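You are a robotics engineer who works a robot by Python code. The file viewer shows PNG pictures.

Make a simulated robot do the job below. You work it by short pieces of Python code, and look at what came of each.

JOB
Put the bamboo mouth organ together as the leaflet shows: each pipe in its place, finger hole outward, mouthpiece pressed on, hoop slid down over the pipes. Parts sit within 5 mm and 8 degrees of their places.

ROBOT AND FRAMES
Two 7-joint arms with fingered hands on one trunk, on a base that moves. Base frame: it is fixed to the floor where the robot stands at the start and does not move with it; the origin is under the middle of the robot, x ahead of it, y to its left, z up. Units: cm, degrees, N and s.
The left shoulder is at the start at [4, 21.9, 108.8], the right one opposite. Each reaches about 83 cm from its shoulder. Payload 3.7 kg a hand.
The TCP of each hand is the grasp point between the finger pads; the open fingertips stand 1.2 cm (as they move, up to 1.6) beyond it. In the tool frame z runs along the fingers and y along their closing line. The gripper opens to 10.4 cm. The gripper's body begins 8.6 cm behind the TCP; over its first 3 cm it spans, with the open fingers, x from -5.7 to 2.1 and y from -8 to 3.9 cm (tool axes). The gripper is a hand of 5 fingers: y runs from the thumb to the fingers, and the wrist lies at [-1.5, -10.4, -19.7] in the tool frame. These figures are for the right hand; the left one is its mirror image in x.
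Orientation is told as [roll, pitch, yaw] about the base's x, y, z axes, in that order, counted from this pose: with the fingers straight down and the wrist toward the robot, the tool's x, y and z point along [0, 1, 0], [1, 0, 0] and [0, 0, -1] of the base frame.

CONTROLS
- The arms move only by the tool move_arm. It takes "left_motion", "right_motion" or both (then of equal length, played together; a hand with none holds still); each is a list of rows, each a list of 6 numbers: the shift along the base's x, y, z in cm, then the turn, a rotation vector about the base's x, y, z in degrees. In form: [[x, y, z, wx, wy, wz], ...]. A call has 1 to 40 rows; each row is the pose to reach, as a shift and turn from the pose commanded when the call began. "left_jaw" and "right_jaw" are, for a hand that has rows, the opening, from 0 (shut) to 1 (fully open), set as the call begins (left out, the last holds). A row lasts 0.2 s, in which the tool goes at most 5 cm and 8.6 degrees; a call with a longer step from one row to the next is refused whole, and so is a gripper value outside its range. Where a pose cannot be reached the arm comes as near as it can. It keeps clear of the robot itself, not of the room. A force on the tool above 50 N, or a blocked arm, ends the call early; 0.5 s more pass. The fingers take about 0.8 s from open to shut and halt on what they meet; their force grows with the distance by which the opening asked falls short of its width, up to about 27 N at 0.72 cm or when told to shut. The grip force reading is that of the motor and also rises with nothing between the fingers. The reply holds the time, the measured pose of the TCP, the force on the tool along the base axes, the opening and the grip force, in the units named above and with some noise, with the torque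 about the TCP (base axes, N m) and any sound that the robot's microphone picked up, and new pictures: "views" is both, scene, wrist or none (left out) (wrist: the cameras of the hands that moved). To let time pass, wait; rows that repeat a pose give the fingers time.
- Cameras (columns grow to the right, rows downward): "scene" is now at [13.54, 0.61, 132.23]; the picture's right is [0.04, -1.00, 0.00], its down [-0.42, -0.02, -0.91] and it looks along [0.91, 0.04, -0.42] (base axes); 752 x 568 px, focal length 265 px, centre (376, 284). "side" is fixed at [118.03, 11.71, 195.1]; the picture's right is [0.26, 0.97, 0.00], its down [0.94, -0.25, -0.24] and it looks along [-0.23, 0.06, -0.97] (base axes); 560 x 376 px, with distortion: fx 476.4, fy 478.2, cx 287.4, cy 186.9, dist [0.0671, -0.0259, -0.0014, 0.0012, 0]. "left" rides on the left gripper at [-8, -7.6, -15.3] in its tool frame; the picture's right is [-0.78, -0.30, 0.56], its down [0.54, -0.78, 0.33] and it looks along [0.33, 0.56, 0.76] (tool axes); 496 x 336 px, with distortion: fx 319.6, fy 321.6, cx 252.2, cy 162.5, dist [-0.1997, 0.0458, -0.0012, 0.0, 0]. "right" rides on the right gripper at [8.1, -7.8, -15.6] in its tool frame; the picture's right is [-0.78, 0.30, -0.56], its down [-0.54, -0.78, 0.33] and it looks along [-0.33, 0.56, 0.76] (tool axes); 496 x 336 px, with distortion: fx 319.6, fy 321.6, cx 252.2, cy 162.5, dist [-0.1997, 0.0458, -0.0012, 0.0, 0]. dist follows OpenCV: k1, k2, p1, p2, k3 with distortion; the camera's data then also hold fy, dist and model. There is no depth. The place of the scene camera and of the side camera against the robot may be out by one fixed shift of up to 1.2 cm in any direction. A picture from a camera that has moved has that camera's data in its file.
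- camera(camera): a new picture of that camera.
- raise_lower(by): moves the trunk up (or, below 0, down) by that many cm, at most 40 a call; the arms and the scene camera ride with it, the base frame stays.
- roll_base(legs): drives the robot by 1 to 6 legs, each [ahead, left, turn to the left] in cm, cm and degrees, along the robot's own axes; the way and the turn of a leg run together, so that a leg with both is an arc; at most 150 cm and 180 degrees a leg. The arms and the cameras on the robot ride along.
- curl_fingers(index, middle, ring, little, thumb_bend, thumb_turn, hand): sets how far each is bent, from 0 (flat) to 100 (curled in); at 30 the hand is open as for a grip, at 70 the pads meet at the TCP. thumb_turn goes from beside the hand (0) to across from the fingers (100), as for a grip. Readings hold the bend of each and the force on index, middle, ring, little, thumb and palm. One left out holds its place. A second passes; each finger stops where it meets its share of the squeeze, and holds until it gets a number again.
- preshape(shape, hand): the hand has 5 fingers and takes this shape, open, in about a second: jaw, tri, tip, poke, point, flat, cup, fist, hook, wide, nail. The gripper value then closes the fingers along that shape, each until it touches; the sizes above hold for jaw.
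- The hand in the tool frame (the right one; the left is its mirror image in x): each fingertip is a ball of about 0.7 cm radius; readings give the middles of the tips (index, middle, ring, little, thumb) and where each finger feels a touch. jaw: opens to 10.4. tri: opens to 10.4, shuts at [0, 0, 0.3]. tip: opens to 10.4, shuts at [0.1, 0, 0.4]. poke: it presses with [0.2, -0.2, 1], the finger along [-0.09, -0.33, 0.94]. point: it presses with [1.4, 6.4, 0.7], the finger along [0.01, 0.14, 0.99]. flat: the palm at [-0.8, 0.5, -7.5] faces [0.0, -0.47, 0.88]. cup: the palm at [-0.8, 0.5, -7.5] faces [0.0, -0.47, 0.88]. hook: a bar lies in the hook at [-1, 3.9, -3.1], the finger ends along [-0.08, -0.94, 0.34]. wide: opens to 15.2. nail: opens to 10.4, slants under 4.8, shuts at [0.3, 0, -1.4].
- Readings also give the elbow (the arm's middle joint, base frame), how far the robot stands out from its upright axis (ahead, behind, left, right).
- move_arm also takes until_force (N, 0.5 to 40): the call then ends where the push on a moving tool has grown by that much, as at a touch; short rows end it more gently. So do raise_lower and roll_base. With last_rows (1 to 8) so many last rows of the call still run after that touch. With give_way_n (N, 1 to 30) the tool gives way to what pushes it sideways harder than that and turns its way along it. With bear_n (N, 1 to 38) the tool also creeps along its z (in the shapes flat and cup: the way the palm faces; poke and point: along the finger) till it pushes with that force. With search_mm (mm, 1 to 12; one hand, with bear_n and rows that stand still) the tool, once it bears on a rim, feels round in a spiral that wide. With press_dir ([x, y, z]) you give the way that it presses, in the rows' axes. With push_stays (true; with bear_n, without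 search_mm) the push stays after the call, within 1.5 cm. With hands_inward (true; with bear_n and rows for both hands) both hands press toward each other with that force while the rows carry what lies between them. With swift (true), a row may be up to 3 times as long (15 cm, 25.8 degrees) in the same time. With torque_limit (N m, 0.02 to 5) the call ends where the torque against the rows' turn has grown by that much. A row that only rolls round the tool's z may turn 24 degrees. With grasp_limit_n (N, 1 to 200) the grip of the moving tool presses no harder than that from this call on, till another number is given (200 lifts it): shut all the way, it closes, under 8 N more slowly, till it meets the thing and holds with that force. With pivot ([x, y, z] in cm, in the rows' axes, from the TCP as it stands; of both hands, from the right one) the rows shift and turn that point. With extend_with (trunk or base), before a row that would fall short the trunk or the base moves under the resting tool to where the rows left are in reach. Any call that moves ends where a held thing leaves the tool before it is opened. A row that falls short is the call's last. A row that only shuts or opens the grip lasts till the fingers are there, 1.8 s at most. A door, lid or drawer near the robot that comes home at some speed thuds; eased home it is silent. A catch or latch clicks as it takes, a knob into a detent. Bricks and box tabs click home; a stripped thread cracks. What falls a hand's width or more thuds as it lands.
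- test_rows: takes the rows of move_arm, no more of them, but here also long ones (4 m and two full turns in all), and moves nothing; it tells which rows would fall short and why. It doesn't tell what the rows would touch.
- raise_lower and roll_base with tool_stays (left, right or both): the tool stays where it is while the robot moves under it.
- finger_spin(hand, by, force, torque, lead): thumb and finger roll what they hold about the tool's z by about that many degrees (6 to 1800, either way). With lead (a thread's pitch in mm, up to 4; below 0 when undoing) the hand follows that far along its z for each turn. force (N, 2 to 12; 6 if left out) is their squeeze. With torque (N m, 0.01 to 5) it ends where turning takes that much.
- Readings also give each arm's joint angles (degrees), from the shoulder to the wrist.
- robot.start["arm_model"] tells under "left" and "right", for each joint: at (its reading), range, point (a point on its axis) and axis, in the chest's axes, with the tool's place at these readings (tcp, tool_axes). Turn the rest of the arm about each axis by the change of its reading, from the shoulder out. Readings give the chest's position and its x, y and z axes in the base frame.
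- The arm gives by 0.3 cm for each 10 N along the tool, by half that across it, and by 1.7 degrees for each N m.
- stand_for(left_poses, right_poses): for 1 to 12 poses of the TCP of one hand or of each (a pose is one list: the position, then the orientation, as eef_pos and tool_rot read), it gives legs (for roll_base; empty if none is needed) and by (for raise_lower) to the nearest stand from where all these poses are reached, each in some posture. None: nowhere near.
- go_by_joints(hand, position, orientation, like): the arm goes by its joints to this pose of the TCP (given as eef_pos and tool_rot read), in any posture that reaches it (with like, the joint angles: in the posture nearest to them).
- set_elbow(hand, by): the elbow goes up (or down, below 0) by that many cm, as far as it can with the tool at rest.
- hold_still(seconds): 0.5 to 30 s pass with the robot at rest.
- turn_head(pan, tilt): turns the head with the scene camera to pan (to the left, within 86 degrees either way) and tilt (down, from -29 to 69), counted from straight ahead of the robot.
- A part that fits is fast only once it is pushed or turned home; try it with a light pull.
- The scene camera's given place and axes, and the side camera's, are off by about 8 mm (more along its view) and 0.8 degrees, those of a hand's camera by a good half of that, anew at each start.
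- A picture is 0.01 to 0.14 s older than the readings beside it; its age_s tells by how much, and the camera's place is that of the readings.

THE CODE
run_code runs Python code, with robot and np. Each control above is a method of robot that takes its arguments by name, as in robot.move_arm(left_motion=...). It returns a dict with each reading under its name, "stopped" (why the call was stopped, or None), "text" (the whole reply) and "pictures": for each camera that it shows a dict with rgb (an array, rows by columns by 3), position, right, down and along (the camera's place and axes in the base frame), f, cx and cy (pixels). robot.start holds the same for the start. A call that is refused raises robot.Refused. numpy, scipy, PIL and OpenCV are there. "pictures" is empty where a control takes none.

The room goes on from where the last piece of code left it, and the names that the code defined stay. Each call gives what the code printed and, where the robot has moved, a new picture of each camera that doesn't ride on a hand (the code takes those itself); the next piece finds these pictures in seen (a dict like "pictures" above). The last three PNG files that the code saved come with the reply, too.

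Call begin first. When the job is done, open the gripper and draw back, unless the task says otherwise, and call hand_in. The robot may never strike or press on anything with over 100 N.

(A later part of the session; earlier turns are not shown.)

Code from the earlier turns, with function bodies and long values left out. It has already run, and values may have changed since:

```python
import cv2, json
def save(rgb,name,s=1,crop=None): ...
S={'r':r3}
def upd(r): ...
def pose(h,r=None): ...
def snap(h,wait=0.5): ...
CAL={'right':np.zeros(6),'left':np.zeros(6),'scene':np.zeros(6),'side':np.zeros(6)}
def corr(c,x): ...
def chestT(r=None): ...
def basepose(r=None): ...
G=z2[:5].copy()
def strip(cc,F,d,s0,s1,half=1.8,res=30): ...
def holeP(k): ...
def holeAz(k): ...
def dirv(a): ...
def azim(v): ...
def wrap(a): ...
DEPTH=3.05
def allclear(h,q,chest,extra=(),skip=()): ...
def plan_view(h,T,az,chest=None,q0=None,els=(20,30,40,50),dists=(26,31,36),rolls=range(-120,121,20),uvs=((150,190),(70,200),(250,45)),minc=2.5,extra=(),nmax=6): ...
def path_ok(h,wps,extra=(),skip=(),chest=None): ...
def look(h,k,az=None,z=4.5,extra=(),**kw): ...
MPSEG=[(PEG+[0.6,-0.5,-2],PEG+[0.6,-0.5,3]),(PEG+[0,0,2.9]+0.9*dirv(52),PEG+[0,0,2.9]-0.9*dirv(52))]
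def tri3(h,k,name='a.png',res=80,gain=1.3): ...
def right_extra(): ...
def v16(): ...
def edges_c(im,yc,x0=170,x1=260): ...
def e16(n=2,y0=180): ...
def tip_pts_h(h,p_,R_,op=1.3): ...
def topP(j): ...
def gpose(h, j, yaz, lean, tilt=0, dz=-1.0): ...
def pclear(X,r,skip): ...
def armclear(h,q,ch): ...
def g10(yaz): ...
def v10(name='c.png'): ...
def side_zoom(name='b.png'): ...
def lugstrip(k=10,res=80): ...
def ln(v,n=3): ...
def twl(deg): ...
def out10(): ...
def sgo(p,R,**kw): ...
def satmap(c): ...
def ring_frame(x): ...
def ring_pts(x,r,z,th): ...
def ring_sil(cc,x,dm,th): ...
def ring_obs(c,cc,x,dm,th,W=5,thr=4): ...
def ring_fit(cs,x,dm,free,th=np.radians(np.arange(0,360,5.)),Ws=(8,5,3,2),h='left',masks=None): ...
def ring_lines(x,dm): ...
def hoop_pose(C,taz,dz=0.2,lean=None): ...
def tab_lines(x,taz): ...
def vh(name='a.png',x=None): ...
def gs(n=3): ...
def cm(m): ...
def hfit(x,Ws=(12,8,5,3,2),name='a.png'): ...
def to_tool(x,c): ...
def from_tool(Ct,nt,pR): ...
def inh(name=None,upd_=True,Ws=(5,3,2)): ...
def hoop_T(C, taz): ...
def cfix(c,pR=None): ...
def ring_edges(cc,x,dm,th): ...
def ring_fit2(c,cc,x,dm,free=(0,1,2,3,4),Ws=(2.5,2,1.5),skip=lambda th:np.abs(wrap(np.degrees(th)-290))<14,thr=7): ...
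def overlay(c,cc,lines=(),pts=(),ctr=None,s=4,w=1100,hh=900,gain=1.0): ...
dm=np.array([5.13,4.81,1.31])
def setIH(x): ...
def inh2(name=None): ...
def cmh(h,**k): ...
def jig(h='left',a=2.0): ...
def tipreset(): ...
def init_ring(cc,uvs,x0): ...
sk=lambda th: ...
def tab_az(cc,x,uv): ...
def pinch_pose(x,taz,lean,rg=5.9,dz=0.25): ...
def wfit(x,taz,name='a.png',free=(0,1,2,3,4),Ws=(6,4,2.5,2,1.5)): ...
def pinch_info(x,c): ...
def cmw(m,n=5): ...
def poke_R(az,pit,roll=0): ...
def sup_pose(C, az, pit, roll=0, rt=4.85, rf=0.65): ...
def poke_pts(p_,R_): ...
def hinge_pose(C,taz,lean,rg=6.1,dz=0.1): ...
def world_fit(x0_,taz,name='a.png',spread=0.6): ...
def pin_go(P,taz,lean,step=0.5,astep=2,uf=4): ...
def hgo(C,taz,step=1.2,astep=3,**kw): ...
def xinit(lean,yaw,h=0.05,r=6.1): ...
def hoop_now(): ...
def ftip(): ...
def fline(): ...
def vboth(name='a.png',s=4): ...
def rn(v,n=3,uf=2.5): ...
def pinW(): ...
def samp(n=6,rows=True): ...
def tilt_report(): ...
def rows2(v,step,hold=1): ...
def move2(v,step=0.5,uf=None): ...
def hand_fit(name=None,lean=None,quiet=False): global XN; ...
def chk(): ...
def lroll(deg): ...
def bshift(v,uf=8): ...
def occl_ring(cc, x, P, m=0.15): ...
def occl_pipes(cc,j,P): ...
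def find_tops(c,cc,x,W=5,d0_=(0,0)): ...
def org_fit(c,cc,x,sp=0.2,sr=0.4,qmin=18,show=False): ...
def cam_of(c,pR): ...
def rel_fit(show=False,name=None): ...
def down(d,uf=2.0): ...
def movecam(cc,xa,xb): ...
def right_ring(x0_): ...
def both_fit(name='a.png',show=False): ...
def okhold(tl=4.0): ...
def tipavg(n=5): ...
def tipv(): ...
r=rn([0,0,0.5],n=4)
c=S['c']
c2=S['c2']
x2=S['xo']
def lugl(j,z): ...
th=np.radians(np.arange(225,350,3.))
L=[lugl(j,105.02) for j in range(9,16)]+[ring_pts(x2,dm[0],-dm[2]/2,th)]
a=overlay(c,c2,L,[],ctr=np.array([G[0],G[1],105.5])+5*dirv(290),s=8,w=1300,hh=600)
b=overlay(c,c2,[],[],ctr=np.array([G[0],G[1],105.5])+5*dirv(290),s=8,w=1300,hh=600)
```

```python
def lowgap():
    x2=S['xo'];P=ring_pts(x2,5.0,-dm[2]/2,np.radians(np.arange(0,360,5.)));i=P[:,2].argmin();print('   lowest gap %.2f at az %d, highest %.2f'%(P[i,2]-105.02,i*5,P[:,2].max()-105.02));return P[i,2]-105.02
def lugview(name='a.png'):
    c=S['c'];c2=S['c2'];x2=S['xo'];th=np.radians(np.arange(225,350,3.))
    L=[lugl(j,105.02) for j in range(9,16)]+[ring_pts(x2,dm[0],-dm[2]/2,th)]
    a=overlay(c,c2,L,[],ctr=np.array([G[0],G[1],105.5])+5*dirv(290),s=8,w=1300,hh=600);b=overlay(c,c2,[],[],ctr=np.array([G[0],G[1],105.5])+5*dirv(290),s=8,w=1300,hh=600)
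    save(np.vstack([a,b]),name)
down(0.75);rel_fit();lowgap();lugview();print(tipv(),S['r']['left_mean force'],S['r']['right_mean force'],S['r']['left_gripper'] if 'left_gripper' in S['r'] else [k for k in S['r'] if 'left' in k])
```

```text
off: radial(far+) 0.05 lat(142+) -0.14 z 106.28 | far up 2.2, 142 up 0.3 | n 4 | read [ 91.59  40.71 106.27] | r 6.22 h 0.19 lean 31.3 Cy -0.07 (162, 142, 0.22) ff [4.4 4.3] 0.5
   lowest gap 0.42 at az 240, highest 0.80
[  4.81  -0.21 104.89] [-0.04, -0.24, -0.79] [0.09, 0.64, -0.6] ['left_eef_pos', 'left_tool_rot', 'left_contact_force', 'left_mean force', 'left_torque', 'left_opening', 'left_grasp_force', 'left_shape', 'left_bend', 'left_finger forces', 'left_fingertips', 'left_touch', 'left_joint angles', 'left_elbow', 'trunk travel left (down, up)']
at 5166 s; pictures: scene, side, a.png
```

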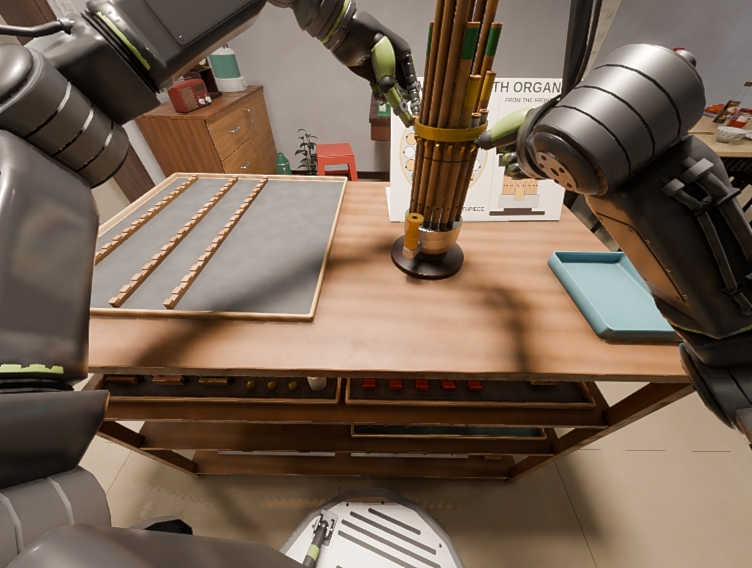

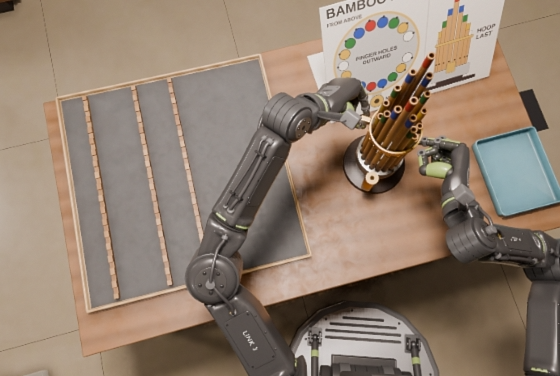

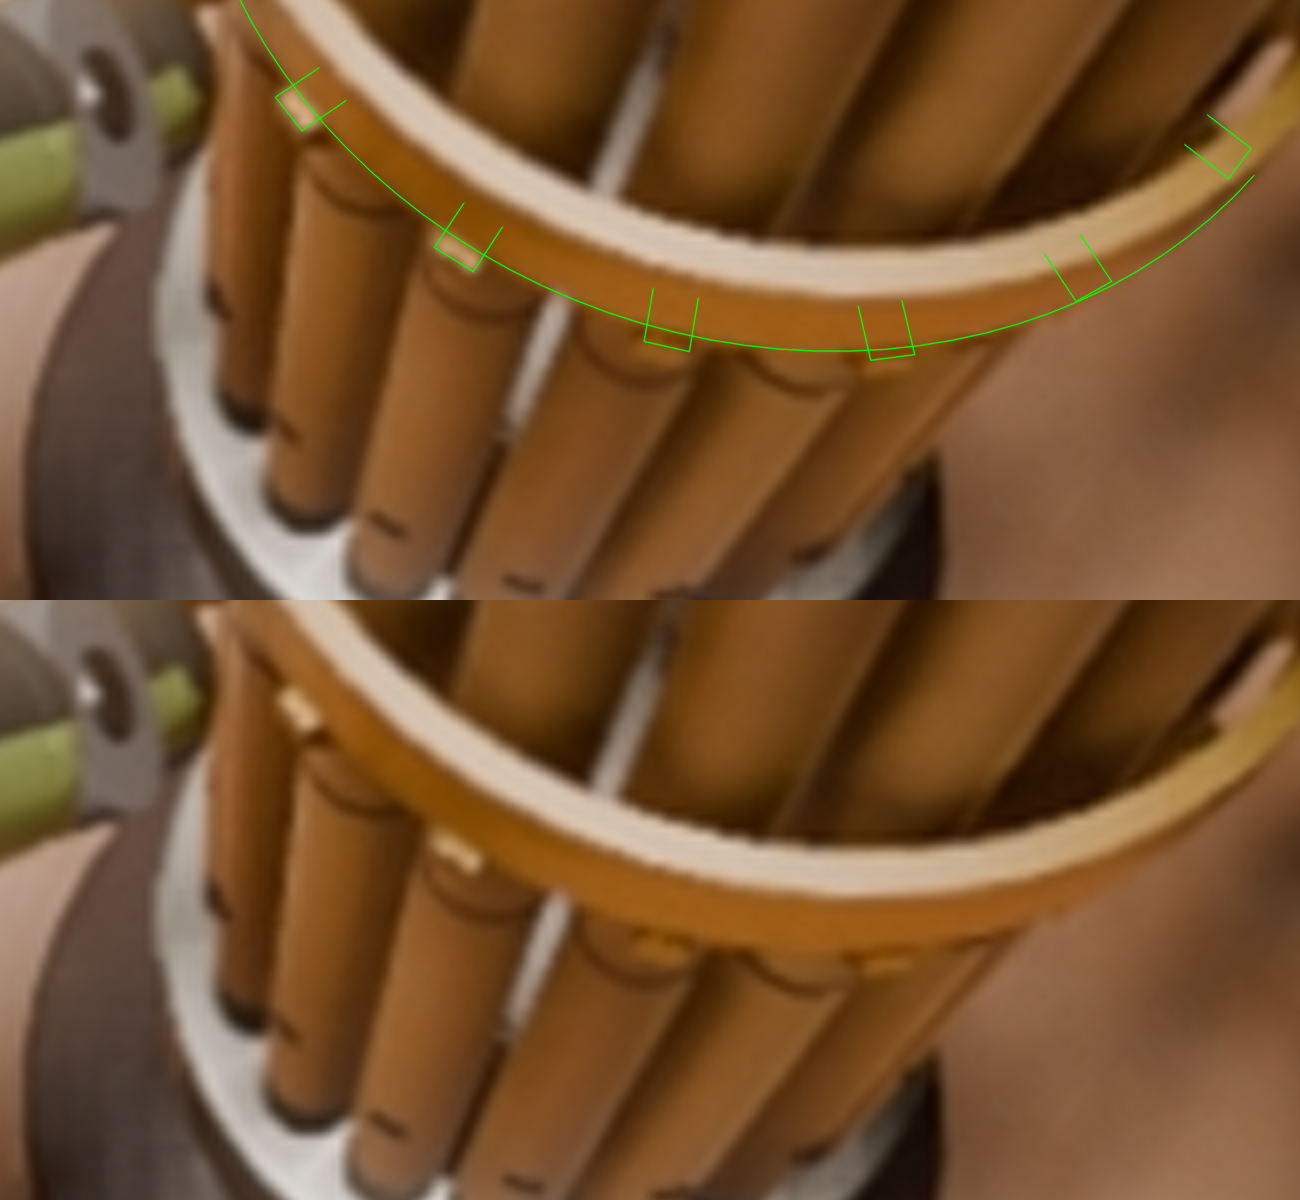

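```python
print(S['r']['left_opening'])
down(0.40);print(S['r']['left_contact_force'],S['r']['left_finger forces'],S['r']['right_finger forces'])
r=upd(robot.move_arm(left_motion=[[0,0,0,0,0,0]]*4,left_jaw=0.22))
print(r['stopped'],r['left_opening'],r['left_finger forces'],r['right_finger forces'],[l for l in r['text'].split('\n') if 'sound' in l.lower() or 'heard' in l.lower()])
rel_fit();lowgap();lugview('b.png')
c=S['c'];save(overlay(c,S['c2'],[],[],ctr=S['xo'][:3]+2*dirv(232),s=3.5,w=1300,hh=1000),'a.png')
```

```text
0.78
[0.6, -0.1, 0.3] [4.6, 0.0, 0.0, 0.0, 4.4, 0.1] [0.3, 0.0, 0.1, 0.0, 0.0, 0.1]
None 2.2 [0.0, 0.0, 0.0, 0.1, 0.0, 0.0] [0.3, 0.1, 0.1, 0.0, 0.0, 0.0] []
off: radial(far+) -0.14 lat(142+) -0.04 z 105.91 | far up 2.5, 142 up -0.6 | n 4 | read [ 91.38  40.63 105.89] | r 6.07 h 0.15 lean 31.0 Cy 0.05 (167, 132, 0.28) ff [0.  0.1] 0.1
   lowest gap 0.00 at az 220, highest 0.46
at 5169 s; pictures: scene, side, b.png, a.png
```

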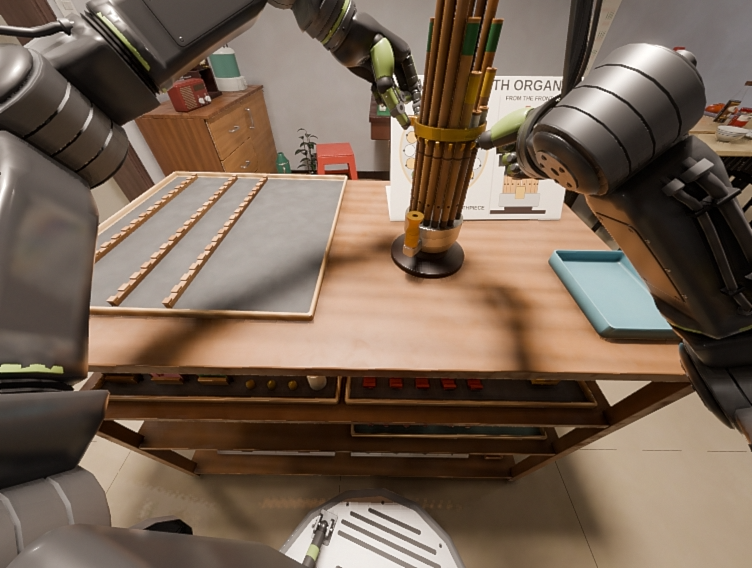

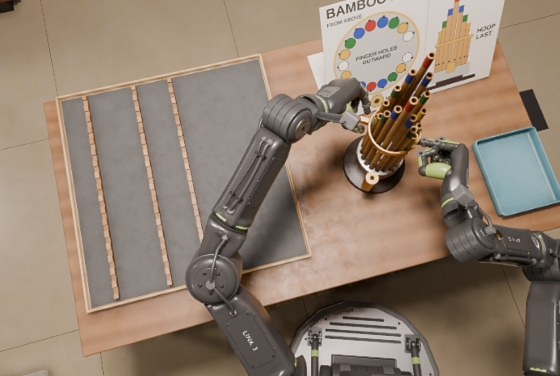

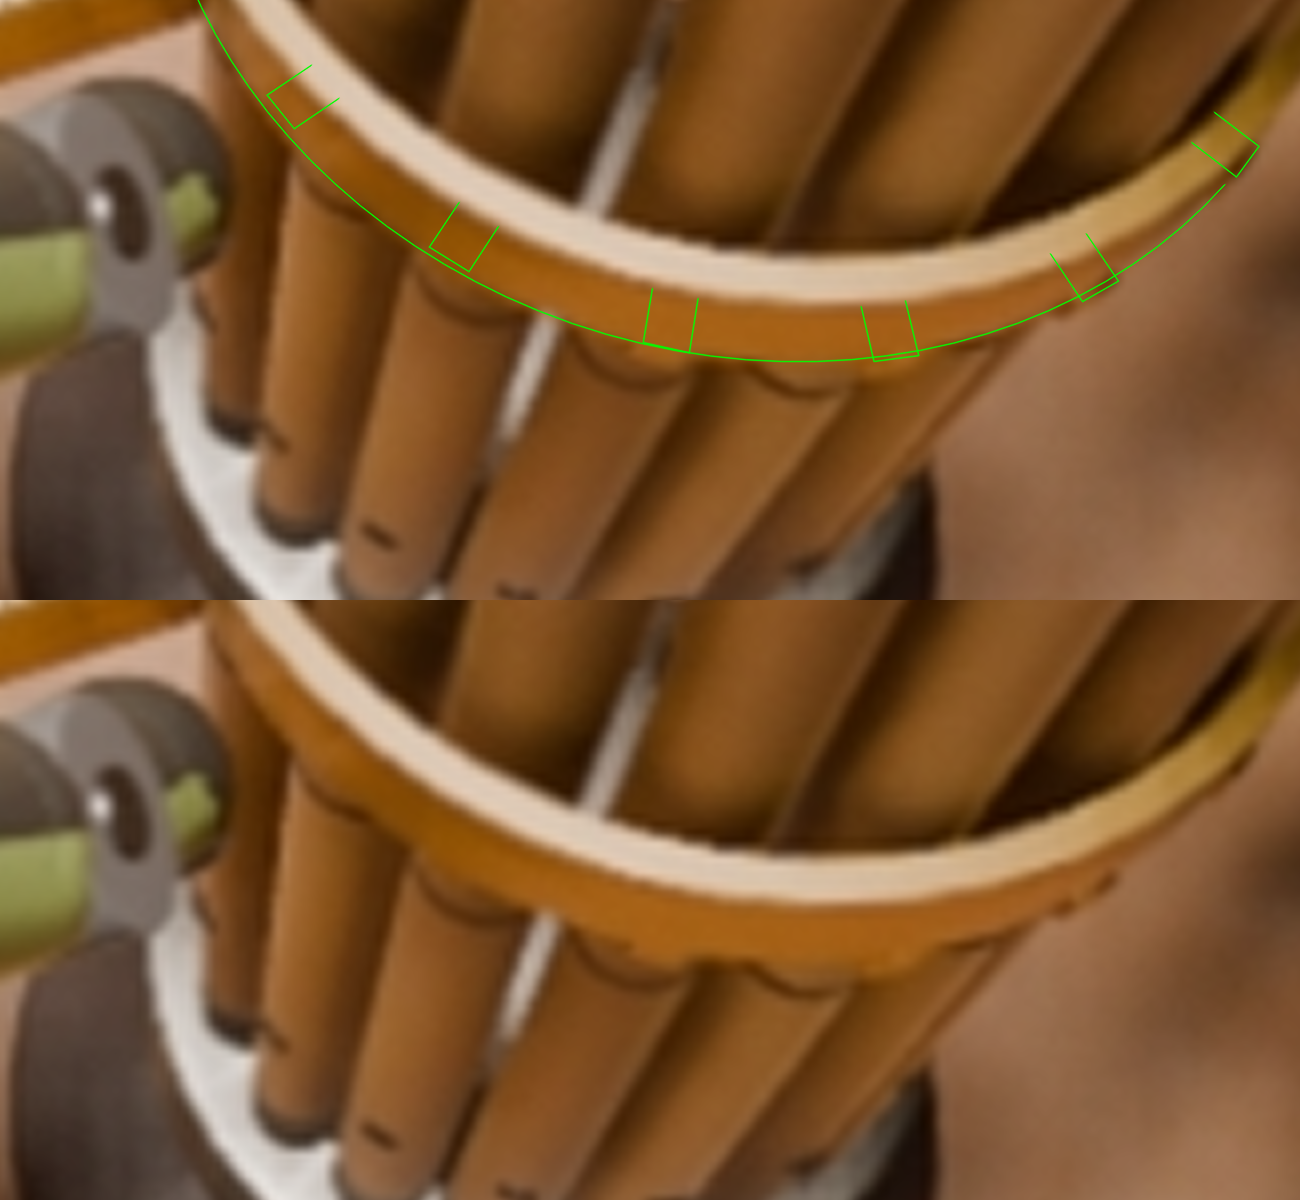

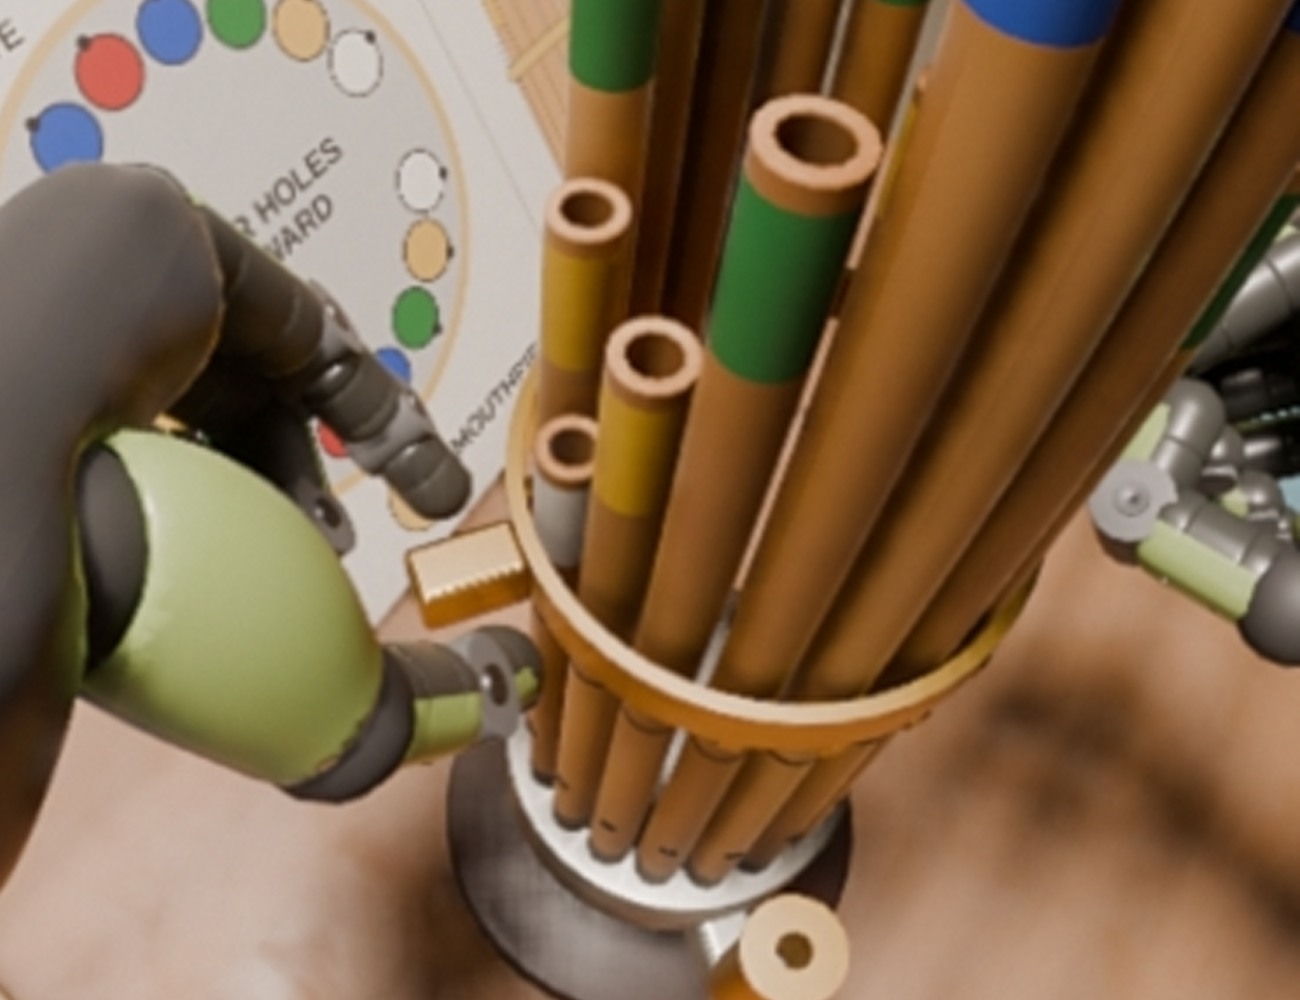

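```python
r=rn([0,0,-1.0],n=10,uf=3);print(r['stopped'],r['right_finger forces'],tipv())
rel_fit();lowgap()
cr=snap('right');c=S['c']
a=overlay(c,S['c2'],[],[],ctr=S['xo'][:3]+2*dirv(270),s=3.5,w=750,hh=900);b=overlay(cr,corr(cr,CAL['right']),[],[],ctr=S['xo'][:3]+3*dirv(20),s=4,w=750,hh=900);save(np.hstack([a,b]),'a.png')
```

```text
None [0.0, 0.0, 0.1, 0.0, 0.0, 0.0] [  4.67  -0.03 103.38]
off: radial(far+) -0.12 lat(142+) -0.03 z 105.68 | far up 0.1, 142 up -0.8 | n 4 | read [ 91.37  40.62 105.68] | r 6.05 h 0.08 lean 33.7 Cy 0.04 (162, 131, 0.26) ff [0.  0.1] 0.0
   lowest gap -0.06 at az 145, highest 0.08
at 5173 s; pictures: scene, side, a.png
```

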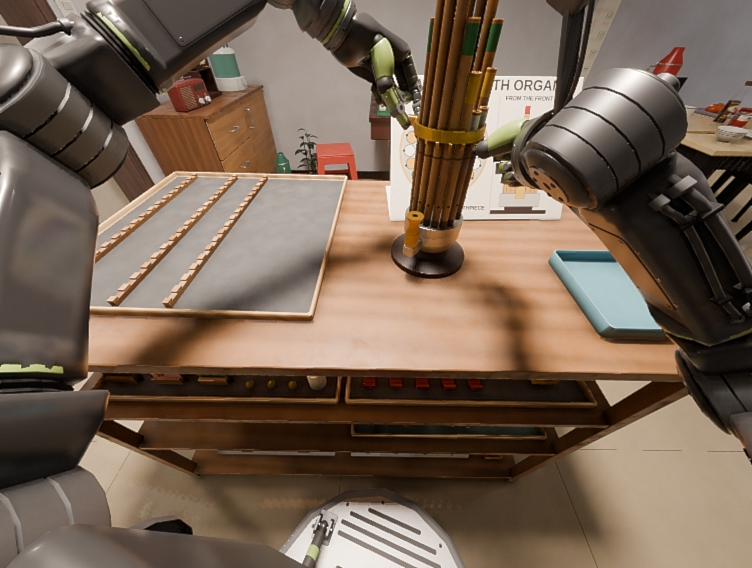

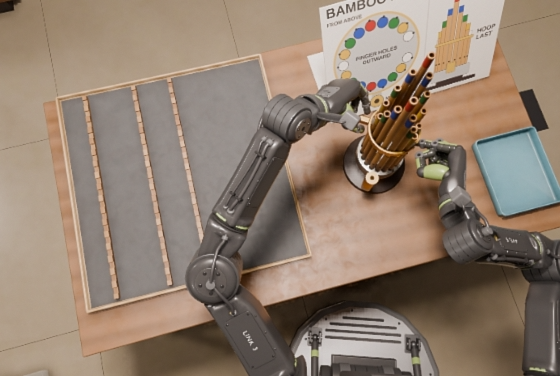

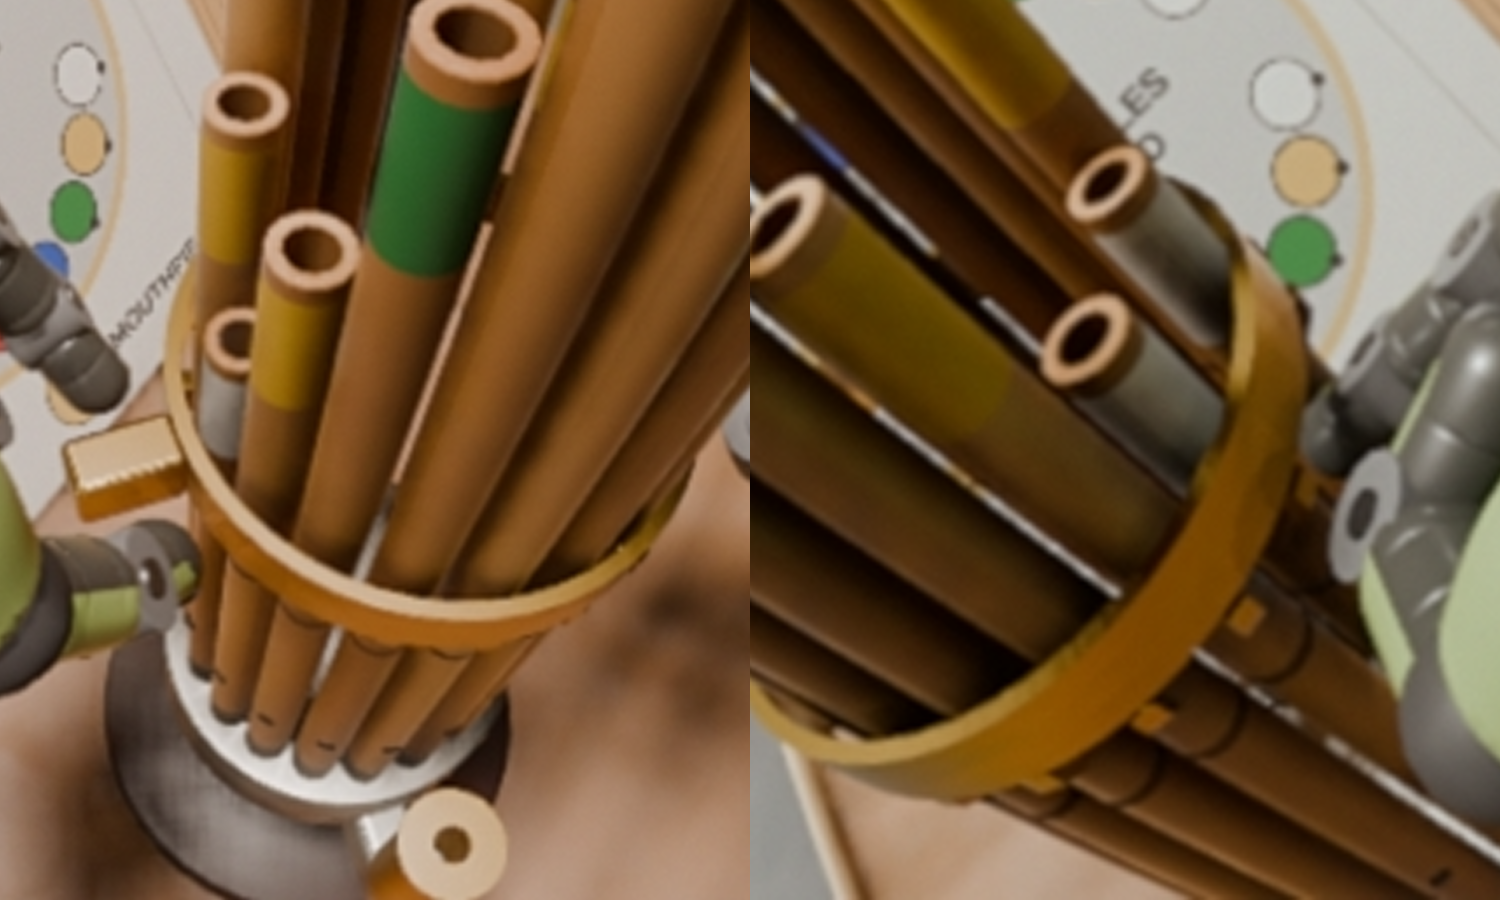

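```python
rr=rows2(7*dirv(52.6),0.45);t=robot.test_rows(right_motion=rr)['text'];print(t);assert t.startswith('every')
r=upd(robot.move_arm(right_motion=rr,until_force=3));print(r['stopped'],tipv())
rl=rows2(3.5*dirv(232.6)+[0,0,3.0],0.35);t=robot.test_rows(left_motion=rl)['text'];print(t);assert t.startswith('every')
r=upd(robot.move_arm(left_motion=rl,until_force=3));print(r['stopped'],pose('left')[0])
c=snap('left');cr=snap('right')
a=overlay(c,corr(c,CAL['left']),[],[],ctr=np.array([G[0],G[1],104])+3*dirv(270),s=3,w=750,hh=900);b=overlay(cr,corr(cr,CAL['right']),[],[],ctr=np.array([G[0],G[1],104])+3*dirv(20),s=3,w=750,hh=900);save(np.hstack([a,b]),'a.png')
```

```text
every row is in reach
right fingertips at the last pose, as now bent (base frame): [[98.6, 50.1, 103.5], [103.2, 52.3, 104.6], [104.6, 52.8, 103.6], [105.6, 53.2, 102.7], [102.1, 51.7, 105.7]]
None [ 11.75   0.1  103.42]
every row is in reach
left fingertips at the last pose, as now bent (base frame): [[84.2, 33.9, 108.8], [84.2, 29.6, 112.5], [83.4, 28.0, 112.2], [82.7, 26.8, 112.2], [87.4, 31.7, 108.8]]
None [ 85.71  32.61 109.02]
at 5181 s; pictures: scene, side, a.png
```

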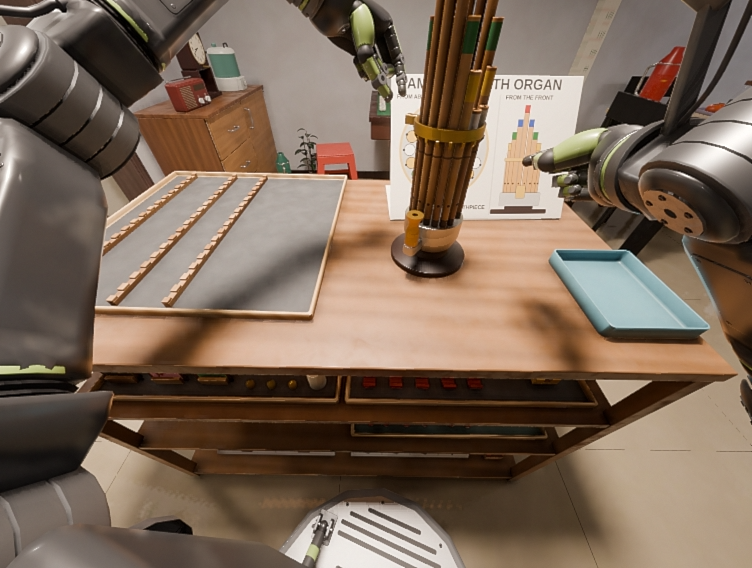

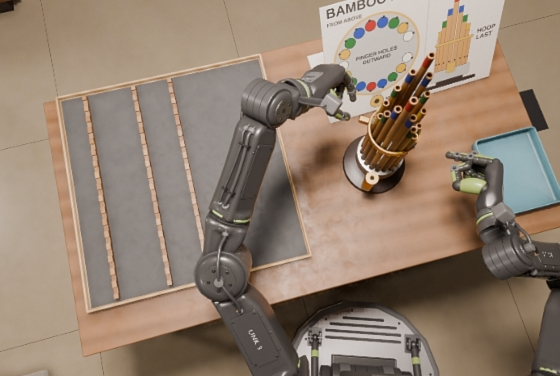

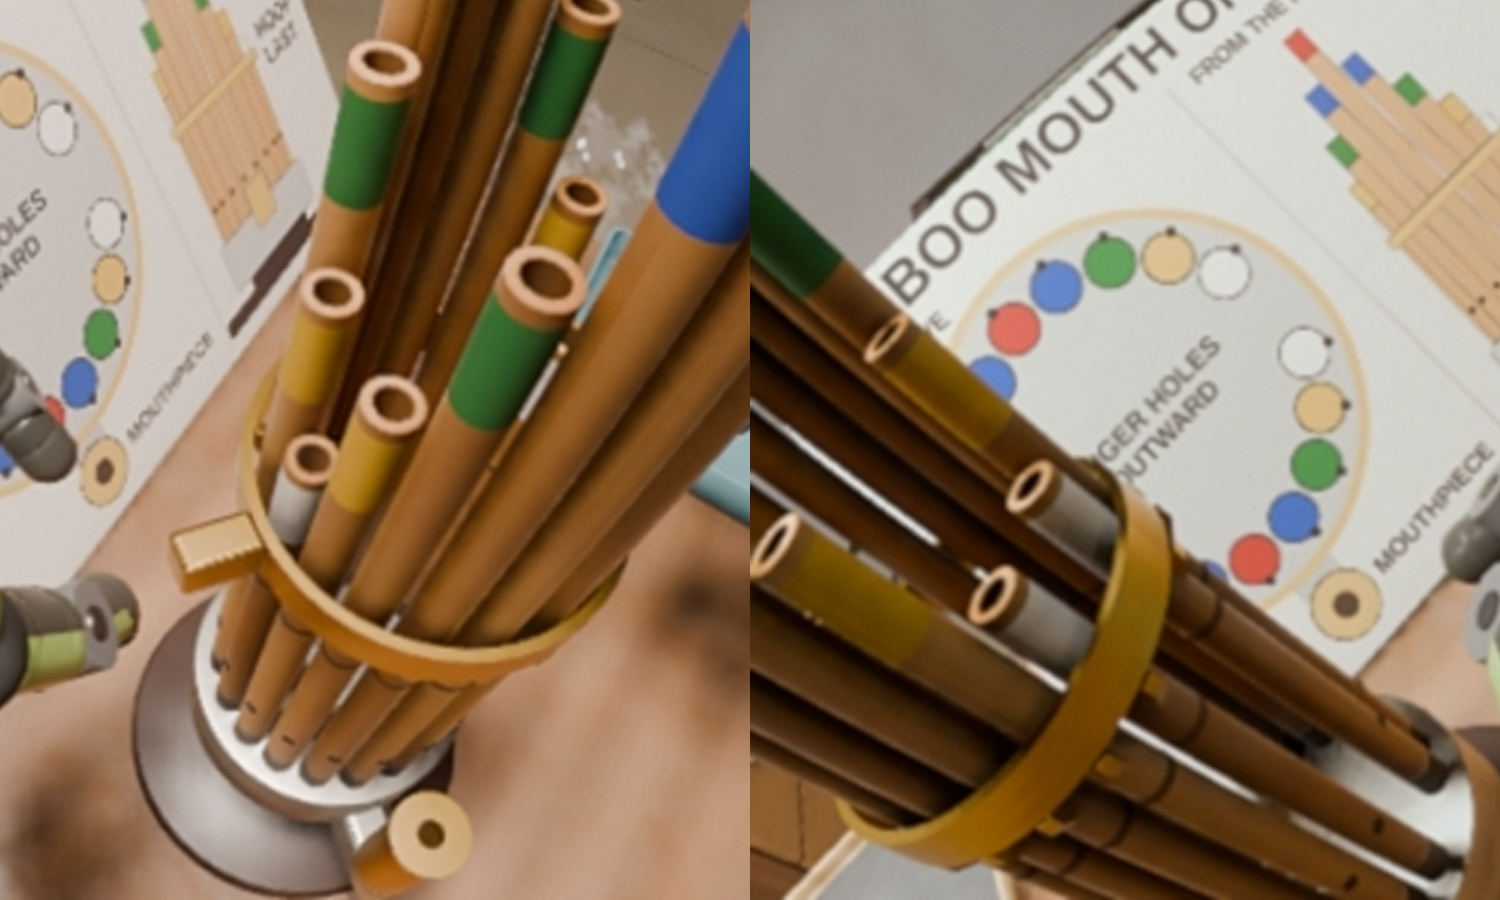

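```python
print(S['r']['left_joint angles'],S['r']['right_joint angles'],S['r']['chest position'],basepose(),S['r']['left_elbow'],S['r']['right_elbow'])
```

```text
        if c>min(minc,c0-0.2) and e<0.3:
            t=test(h,wps)['text'].split('\n')[0]
            if t.startswith('every'):
                print('path clearance %.1f margin %.0f'%(c,mg))
                if dry: return True
                ok(go(h,p,R,via=wps[:1],tol=tol,step=step,astep=astep,n=1));return True
    return False

[118.8, 33.7, -90.0, 49.8, 124.3, -74.7, 16.2] [75.7, 22.6, -44.3, 119.9, 26.8, -100.9, 123.4] [148.24, 29.74, 97.44] [148.48  29.57 161.8 ] [109.93, 2.67, 110.79] [127.14, 71.41, 91.48]
at 5181 s; pictures: none, as the robot has not moved
```

```python
print(MPSEG)
Cc=np.array([G[0],G[1],0])
HSEG=[(Cc+5.0*dirv(a)+[0,0,105.6],Cc+5.0*dirv(a+30)+[0,0,105.6]) for a in range(0,360,30)]+[(Cc+5*dirv(232.6)+[0,0,z],Cc+7.3*dirv(232.6)+[0,0,z]) for z in (105.2,106.2)]
MPSEG=list(MPSEG)+HSEG
for h in ('left','right'): print(h,{k:round(v,1) for k,v in allclear(h,np.array(S['r'][h+'_joint angles']),chestT()).items()})
r=upd(robot.raise_lower(by=9,until_force=6));print(r['stopped'],r['chest position'])
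for h in ('left','right'): print(h,{k:round(v,1) for k,v in allclear(h,np.array(S['r'][h+'_joint angles']),chestT()).items()})
import time;t0=time.time()
for k in (8,10,12,14):
    o_=plan_view('left',holeP(k)+[0,0,4.5],holeAz(k),els=(12,20),dists=(24,),rolls=range(-20,121,20),uvs=((250,45),(150,190)),nmax=3)
    print('L',k,[(x['el'],x['uv'],x['roll'],round(x['c'],1),round(x['mg'])) for x in o_])
for k in (15,17,2,4):
    o_=plan_view('right',holeP(k)+[0,0,4.5],holeAz(k),els=(12,20),dists=(24,),rolls=range(-140,141,20),uvs=((250,45),(350,190)),nmax=3)
    print('R',k,[(x['el'],x['uv'],x['roll'],round(x['c'],1),round(x['mg'])) for x in o_])
print(time.time()-t0)
```

```text
[(array([97.8, 35.7, 89.1]), array([97.8, 35.7, 94.1])), (array([97.75, 36.91, 94.  ]), array([96.65, 35.49, 94.  ]))]
left {'pipes': np.float64(2.0), 'chest': np.float64(12.9), 'leaflet': np.float64(16.0), 'table': np.float64(11.4)}
right {'pipes': np.float64(5.7), 'chest': np.float64(8.2), 'leaflet': np.float64(27.7), 'table': np.float64(5.4)}
None [148.22, 29.75, 106.2]
left {'pipes': np.float64(5.0), 'chest': np.float64(21.8), 'leaflet': np.float64(20.2), 'table': np.float64(19.8)}
right {'pipes': np.float64(7.4), 'chest': np.float64(16.3), 'leaflet': np.float64(31.9), 'table': np.float64(11.9)}
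L 8 []
L 10 [(12, (250, 45), 60, np.float64(2.9), 32)]
L 12 [(20, (250, 45), 0, np.float64(3.1), 50), (20, (250, 45), -20, np.float64(2.9), 43), (20, (250, 45), 20, np.float64(3.2), 49)]
L 14 [(20, (250, 45), 60, np.float64(3.7), 16), (12, (250, 45), 80, np.float64(3.1), 12), (20, (150, 190), 120, np.float64(2.5), 19)]
R 15 [(12, (250, 45), -20, np.float64(3.8), 15), (12, (250, 45), 0, np.float64(3.5), 14), (20, (250, 45), 20, np.float64(3.7), 14)]
R 17 [(12, (250, 45), 140, np.float64(4.3), 19), (12, (250, 45), 120, np.float64(2.9), 23), (20, (250, 45), 120, np.float64(4.2), 20)]
R 2 []
R 4 []
2.289691209793091
at 5187 s; pictures: scene, side
```

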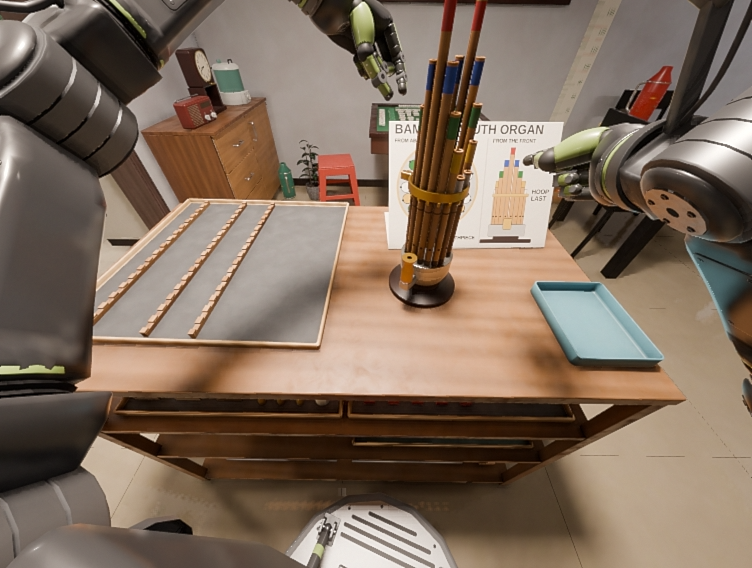

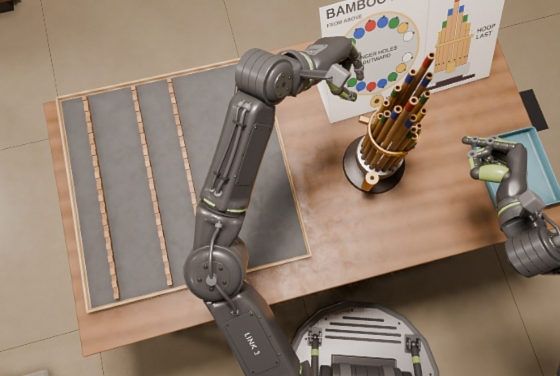

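```python
pl,Rl=pose('left');sgo(pl+6*dirv(262)+[0,0,1],Rl,tol=0.6,until_force=6)
x=look('left',10,els=(12,16,20,25),dists=(24,27),rolls=range(20,101,20),uvs=((250,45),),minc=2.8,extra=right_extra())
im=tri3('left',10)
save(S['c']['rgb'],'b.png',2.5)
```

```text
path clearance 1.7 margin 34
look left 10 252.59505429562552 12 24 (250, 45) 60 [84.4, 32.0, -62.3, 43.3, 128.3, -78.0, -134.0]
10 {9: -23.3, 10: 0.1, 11: 23.5}
at 5195 s; pictures: scene, side, a.png, b.png
```

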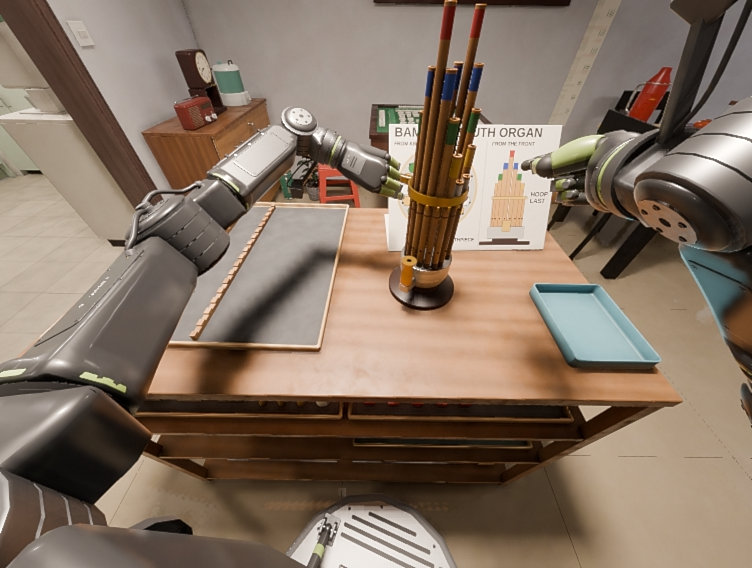

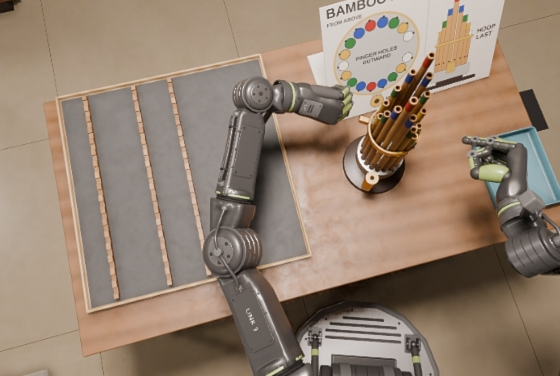

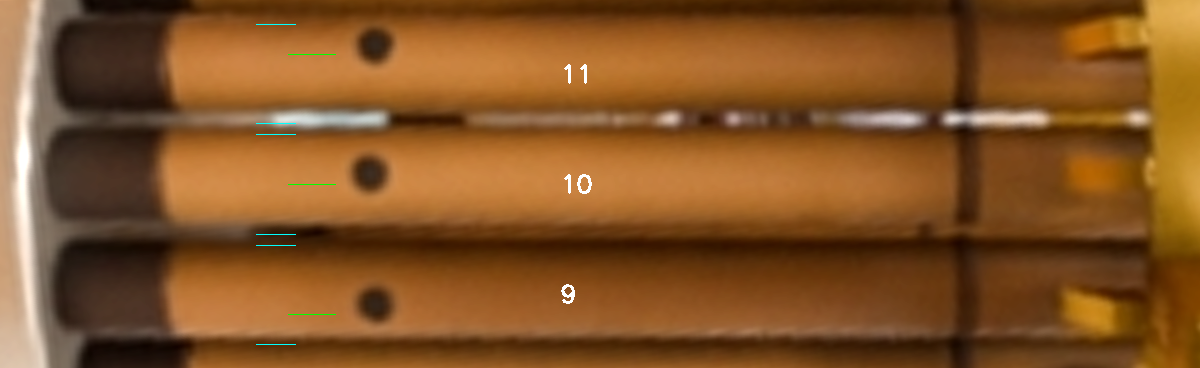

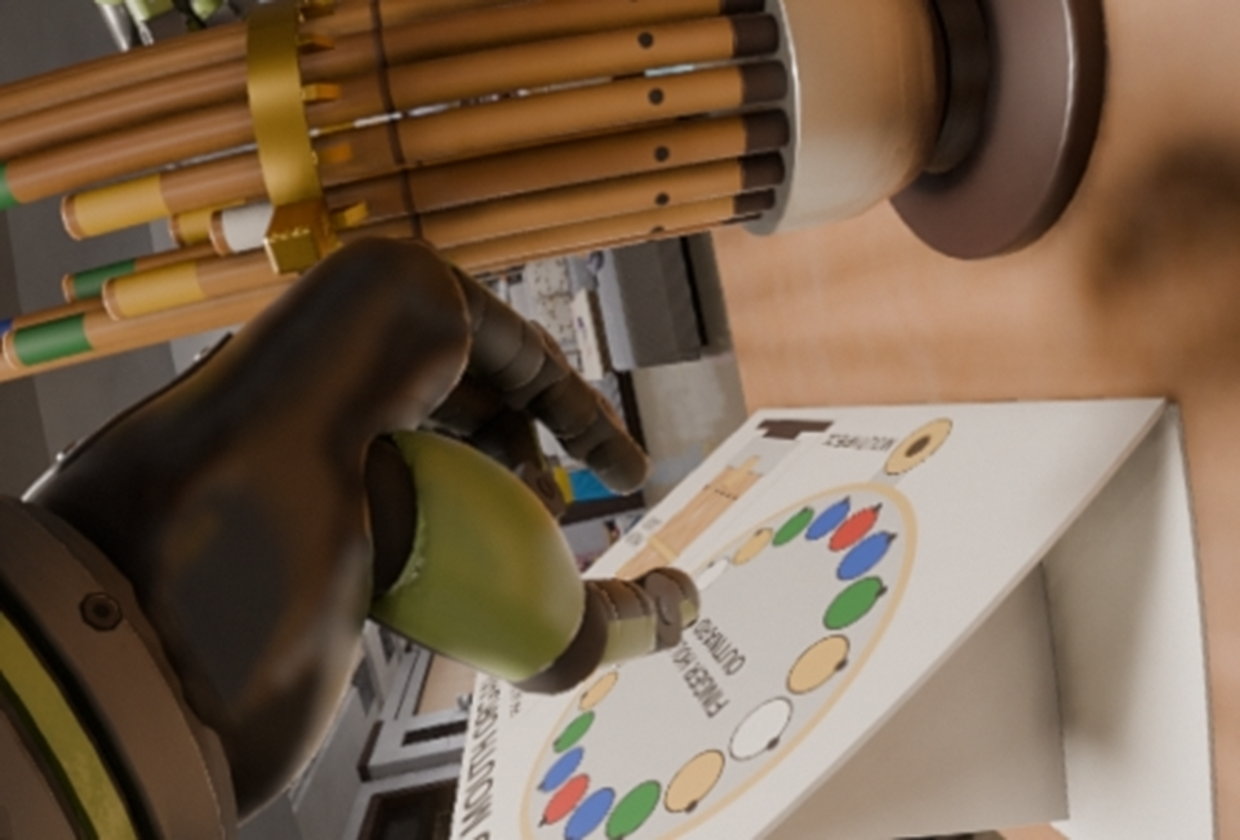

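```python
def tri7(c,h,k,name='a.png',res=80,gain=1.3,half=4.9,nb=3,dy=0):
    cc=corr(c,CAL[h]);F=holeP(k)-[0,0,DEPTH];im,n,v,D=strip(cc,F,np.array([0,0,1.]),2.3,19.3,half,res)
    im=np.clip(im.astype(float)*gain,0,255).astype(np.uint8).copy();raw=im.copy();cam=cc['position']
    def lat(P):
        w=(P-cam)[:2];f_=(F-cam)[:2];t=(f_@v[:2])/(w@v[:2]);return (t*w-f_)@n[:2],t
    out={}
    for j in range(k-nb,k+nb+1):
        jj=(j-1)%18+1
        if jj==18: continue
        va=wrap(holeAz(jj)-azim(cam-holeP(jj)))
        if abs(va)>72: continue
        c0,t=lat(holeP(jj));hl,_=lat(holeP(jj)+0.62*dirv(holeAz(jj)));y=lambda o_:int(round((half+o_)*res+dy))
        for sg_ in (-1,1): im[np.clip(y(c0+sg_*0.62*t),0,im.shape[0]-1),int((2.9+0.3*(j%2))*res):int((3.3+0.3*(j%2))*res)]=(0,255,255)
        im[np.clip(y(hl),0,im.shape[0]-1),int(3.7*res):int(4.3*res)]=(0,255,0)
        cv2.putText(im,str(jj),(int(7*res),y(c0)+8),cv2.FONT_HERSHEY_SIMPLEX,0.8,(255,255,255),2);out[jj]=(round(float(va),1),y(c0),y(hl))
    print(out);save(im,name);return raw
cL10=S['c'];raw=tri7(cL10,'left',10,dy=-9)
```

```text
{7: (-67.8, 643, 686), 8: (-46.0, 585, 620), 9: (-23.3, 493, 513), 10: (0.1, 383, 383), 11: (23.5, 273, 253), 12: (46.3, 182, 146), 13: (68.1, 124, 80)}
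at 5195 s; pictures: a.png
```

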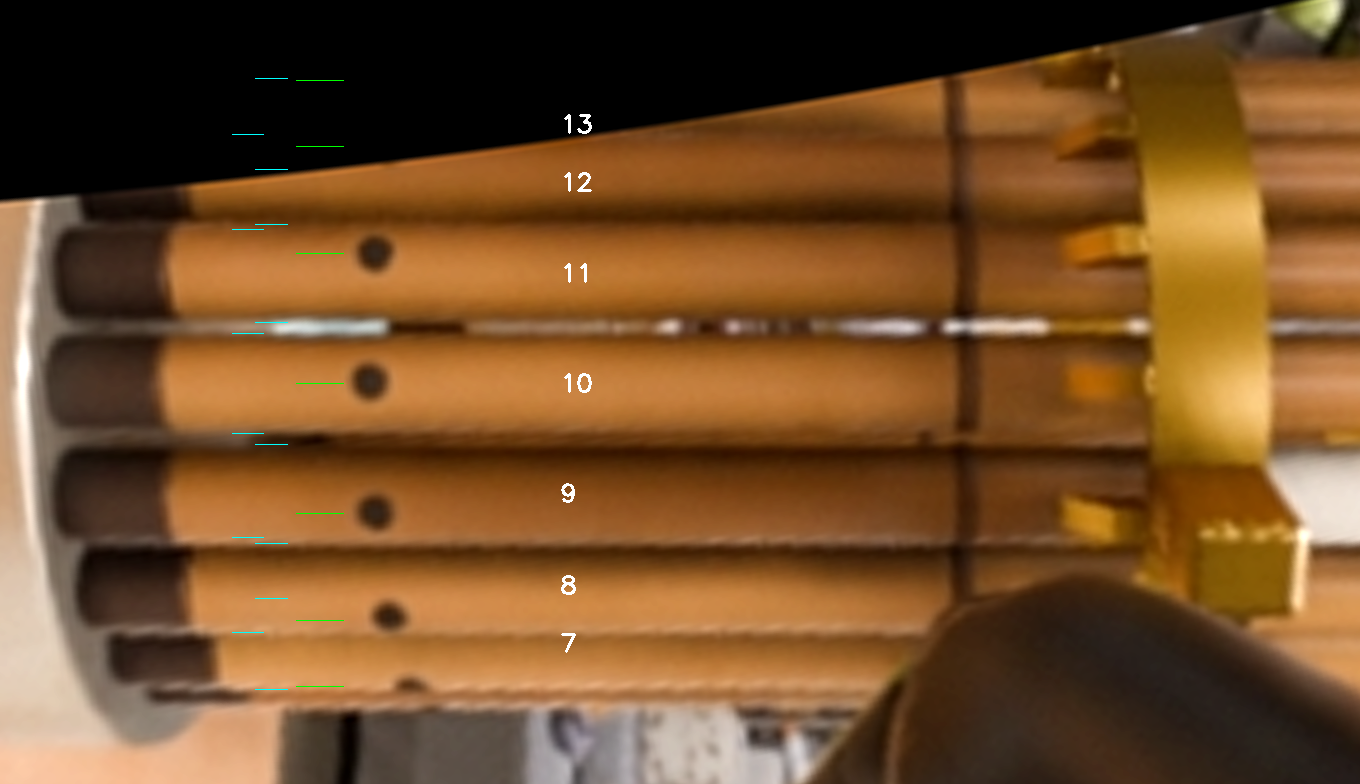

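```python
pl,Rl=pose('left');print(pl,azim(pl-Cc)%360,np.hypot(*(pl-Cc)[:2]))
wp=pl+7*dirv(255)+[0,0,1];print(path_ok('left',[(wp,Rl)])[:3]);sgo(wp,Rl,tol=0.6,until_force=6)
o_=plan_view('left',holeP(13)+[0,0,4.5],holeAz(13),els=(16,22),dists=(27,30),rolls=range(-20,121,20),uvs=((250,60),(200,110)),nmax=8,minc=3.8,extra=right_extra())
for x in o_: print(x['el'],x['dist'],x['uv'],x['roll'],round(x['c'],1),round(x['mg']),x['q'].round(),np.round(path_ok('left',[(x['p'],x['R'])],right_extra())[:3],1))
```

```text
[79.   34.24 98.72] 207.16003413260515 14.049840205098347
(np.float64(4.138501616959072), np.float64(25.19344234380327), np.float64(9.014307756249743e-06))
22 27 (250, 60) 40 5.8 22 [ 89.  65. -74. 122.  69. -59.  -6.] [ 5.4 22.4  0. ]
22 27 (250, 60) 60 5.1 21 [ 93.  61. -74. 123.  63. -66. -17.] [ 4.7 20.7  0. ]
16 27 (250, 60) 60 6.0 16 [ 87.  65. -72. 128.  54. -60. -13.] [ 5.2 16.   0. ]
22 27 (250, 60) 20 5.3 23 [ 86.  70. -75. 121.  75. -51.   5.] [ 4.8 22.8  0. ]
16 27 (250, 60) 40 5.5 18 [ 84.  69. -73. 126.  61. -52.  -3.] [ 5.2 18.4  0. ]
22 27 (200, 110) 40 4.6 22 [ 88.  67. -73. 122.  69. -46.  -7.] [ 4.1 21.5  0. ]
16 27 (250, 60) 80 4.6 13 [ 89.  60. -72. 131.  46. -68. -24.] [ 4.2 12.8  0. ]
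16 27 (250, 60) 20 5.1 20 [ 80.  73. -75. 124.  67. -43.   8.] [ 4.5 19.8  0. ]
at 5198 s; pictures: scene, side
```

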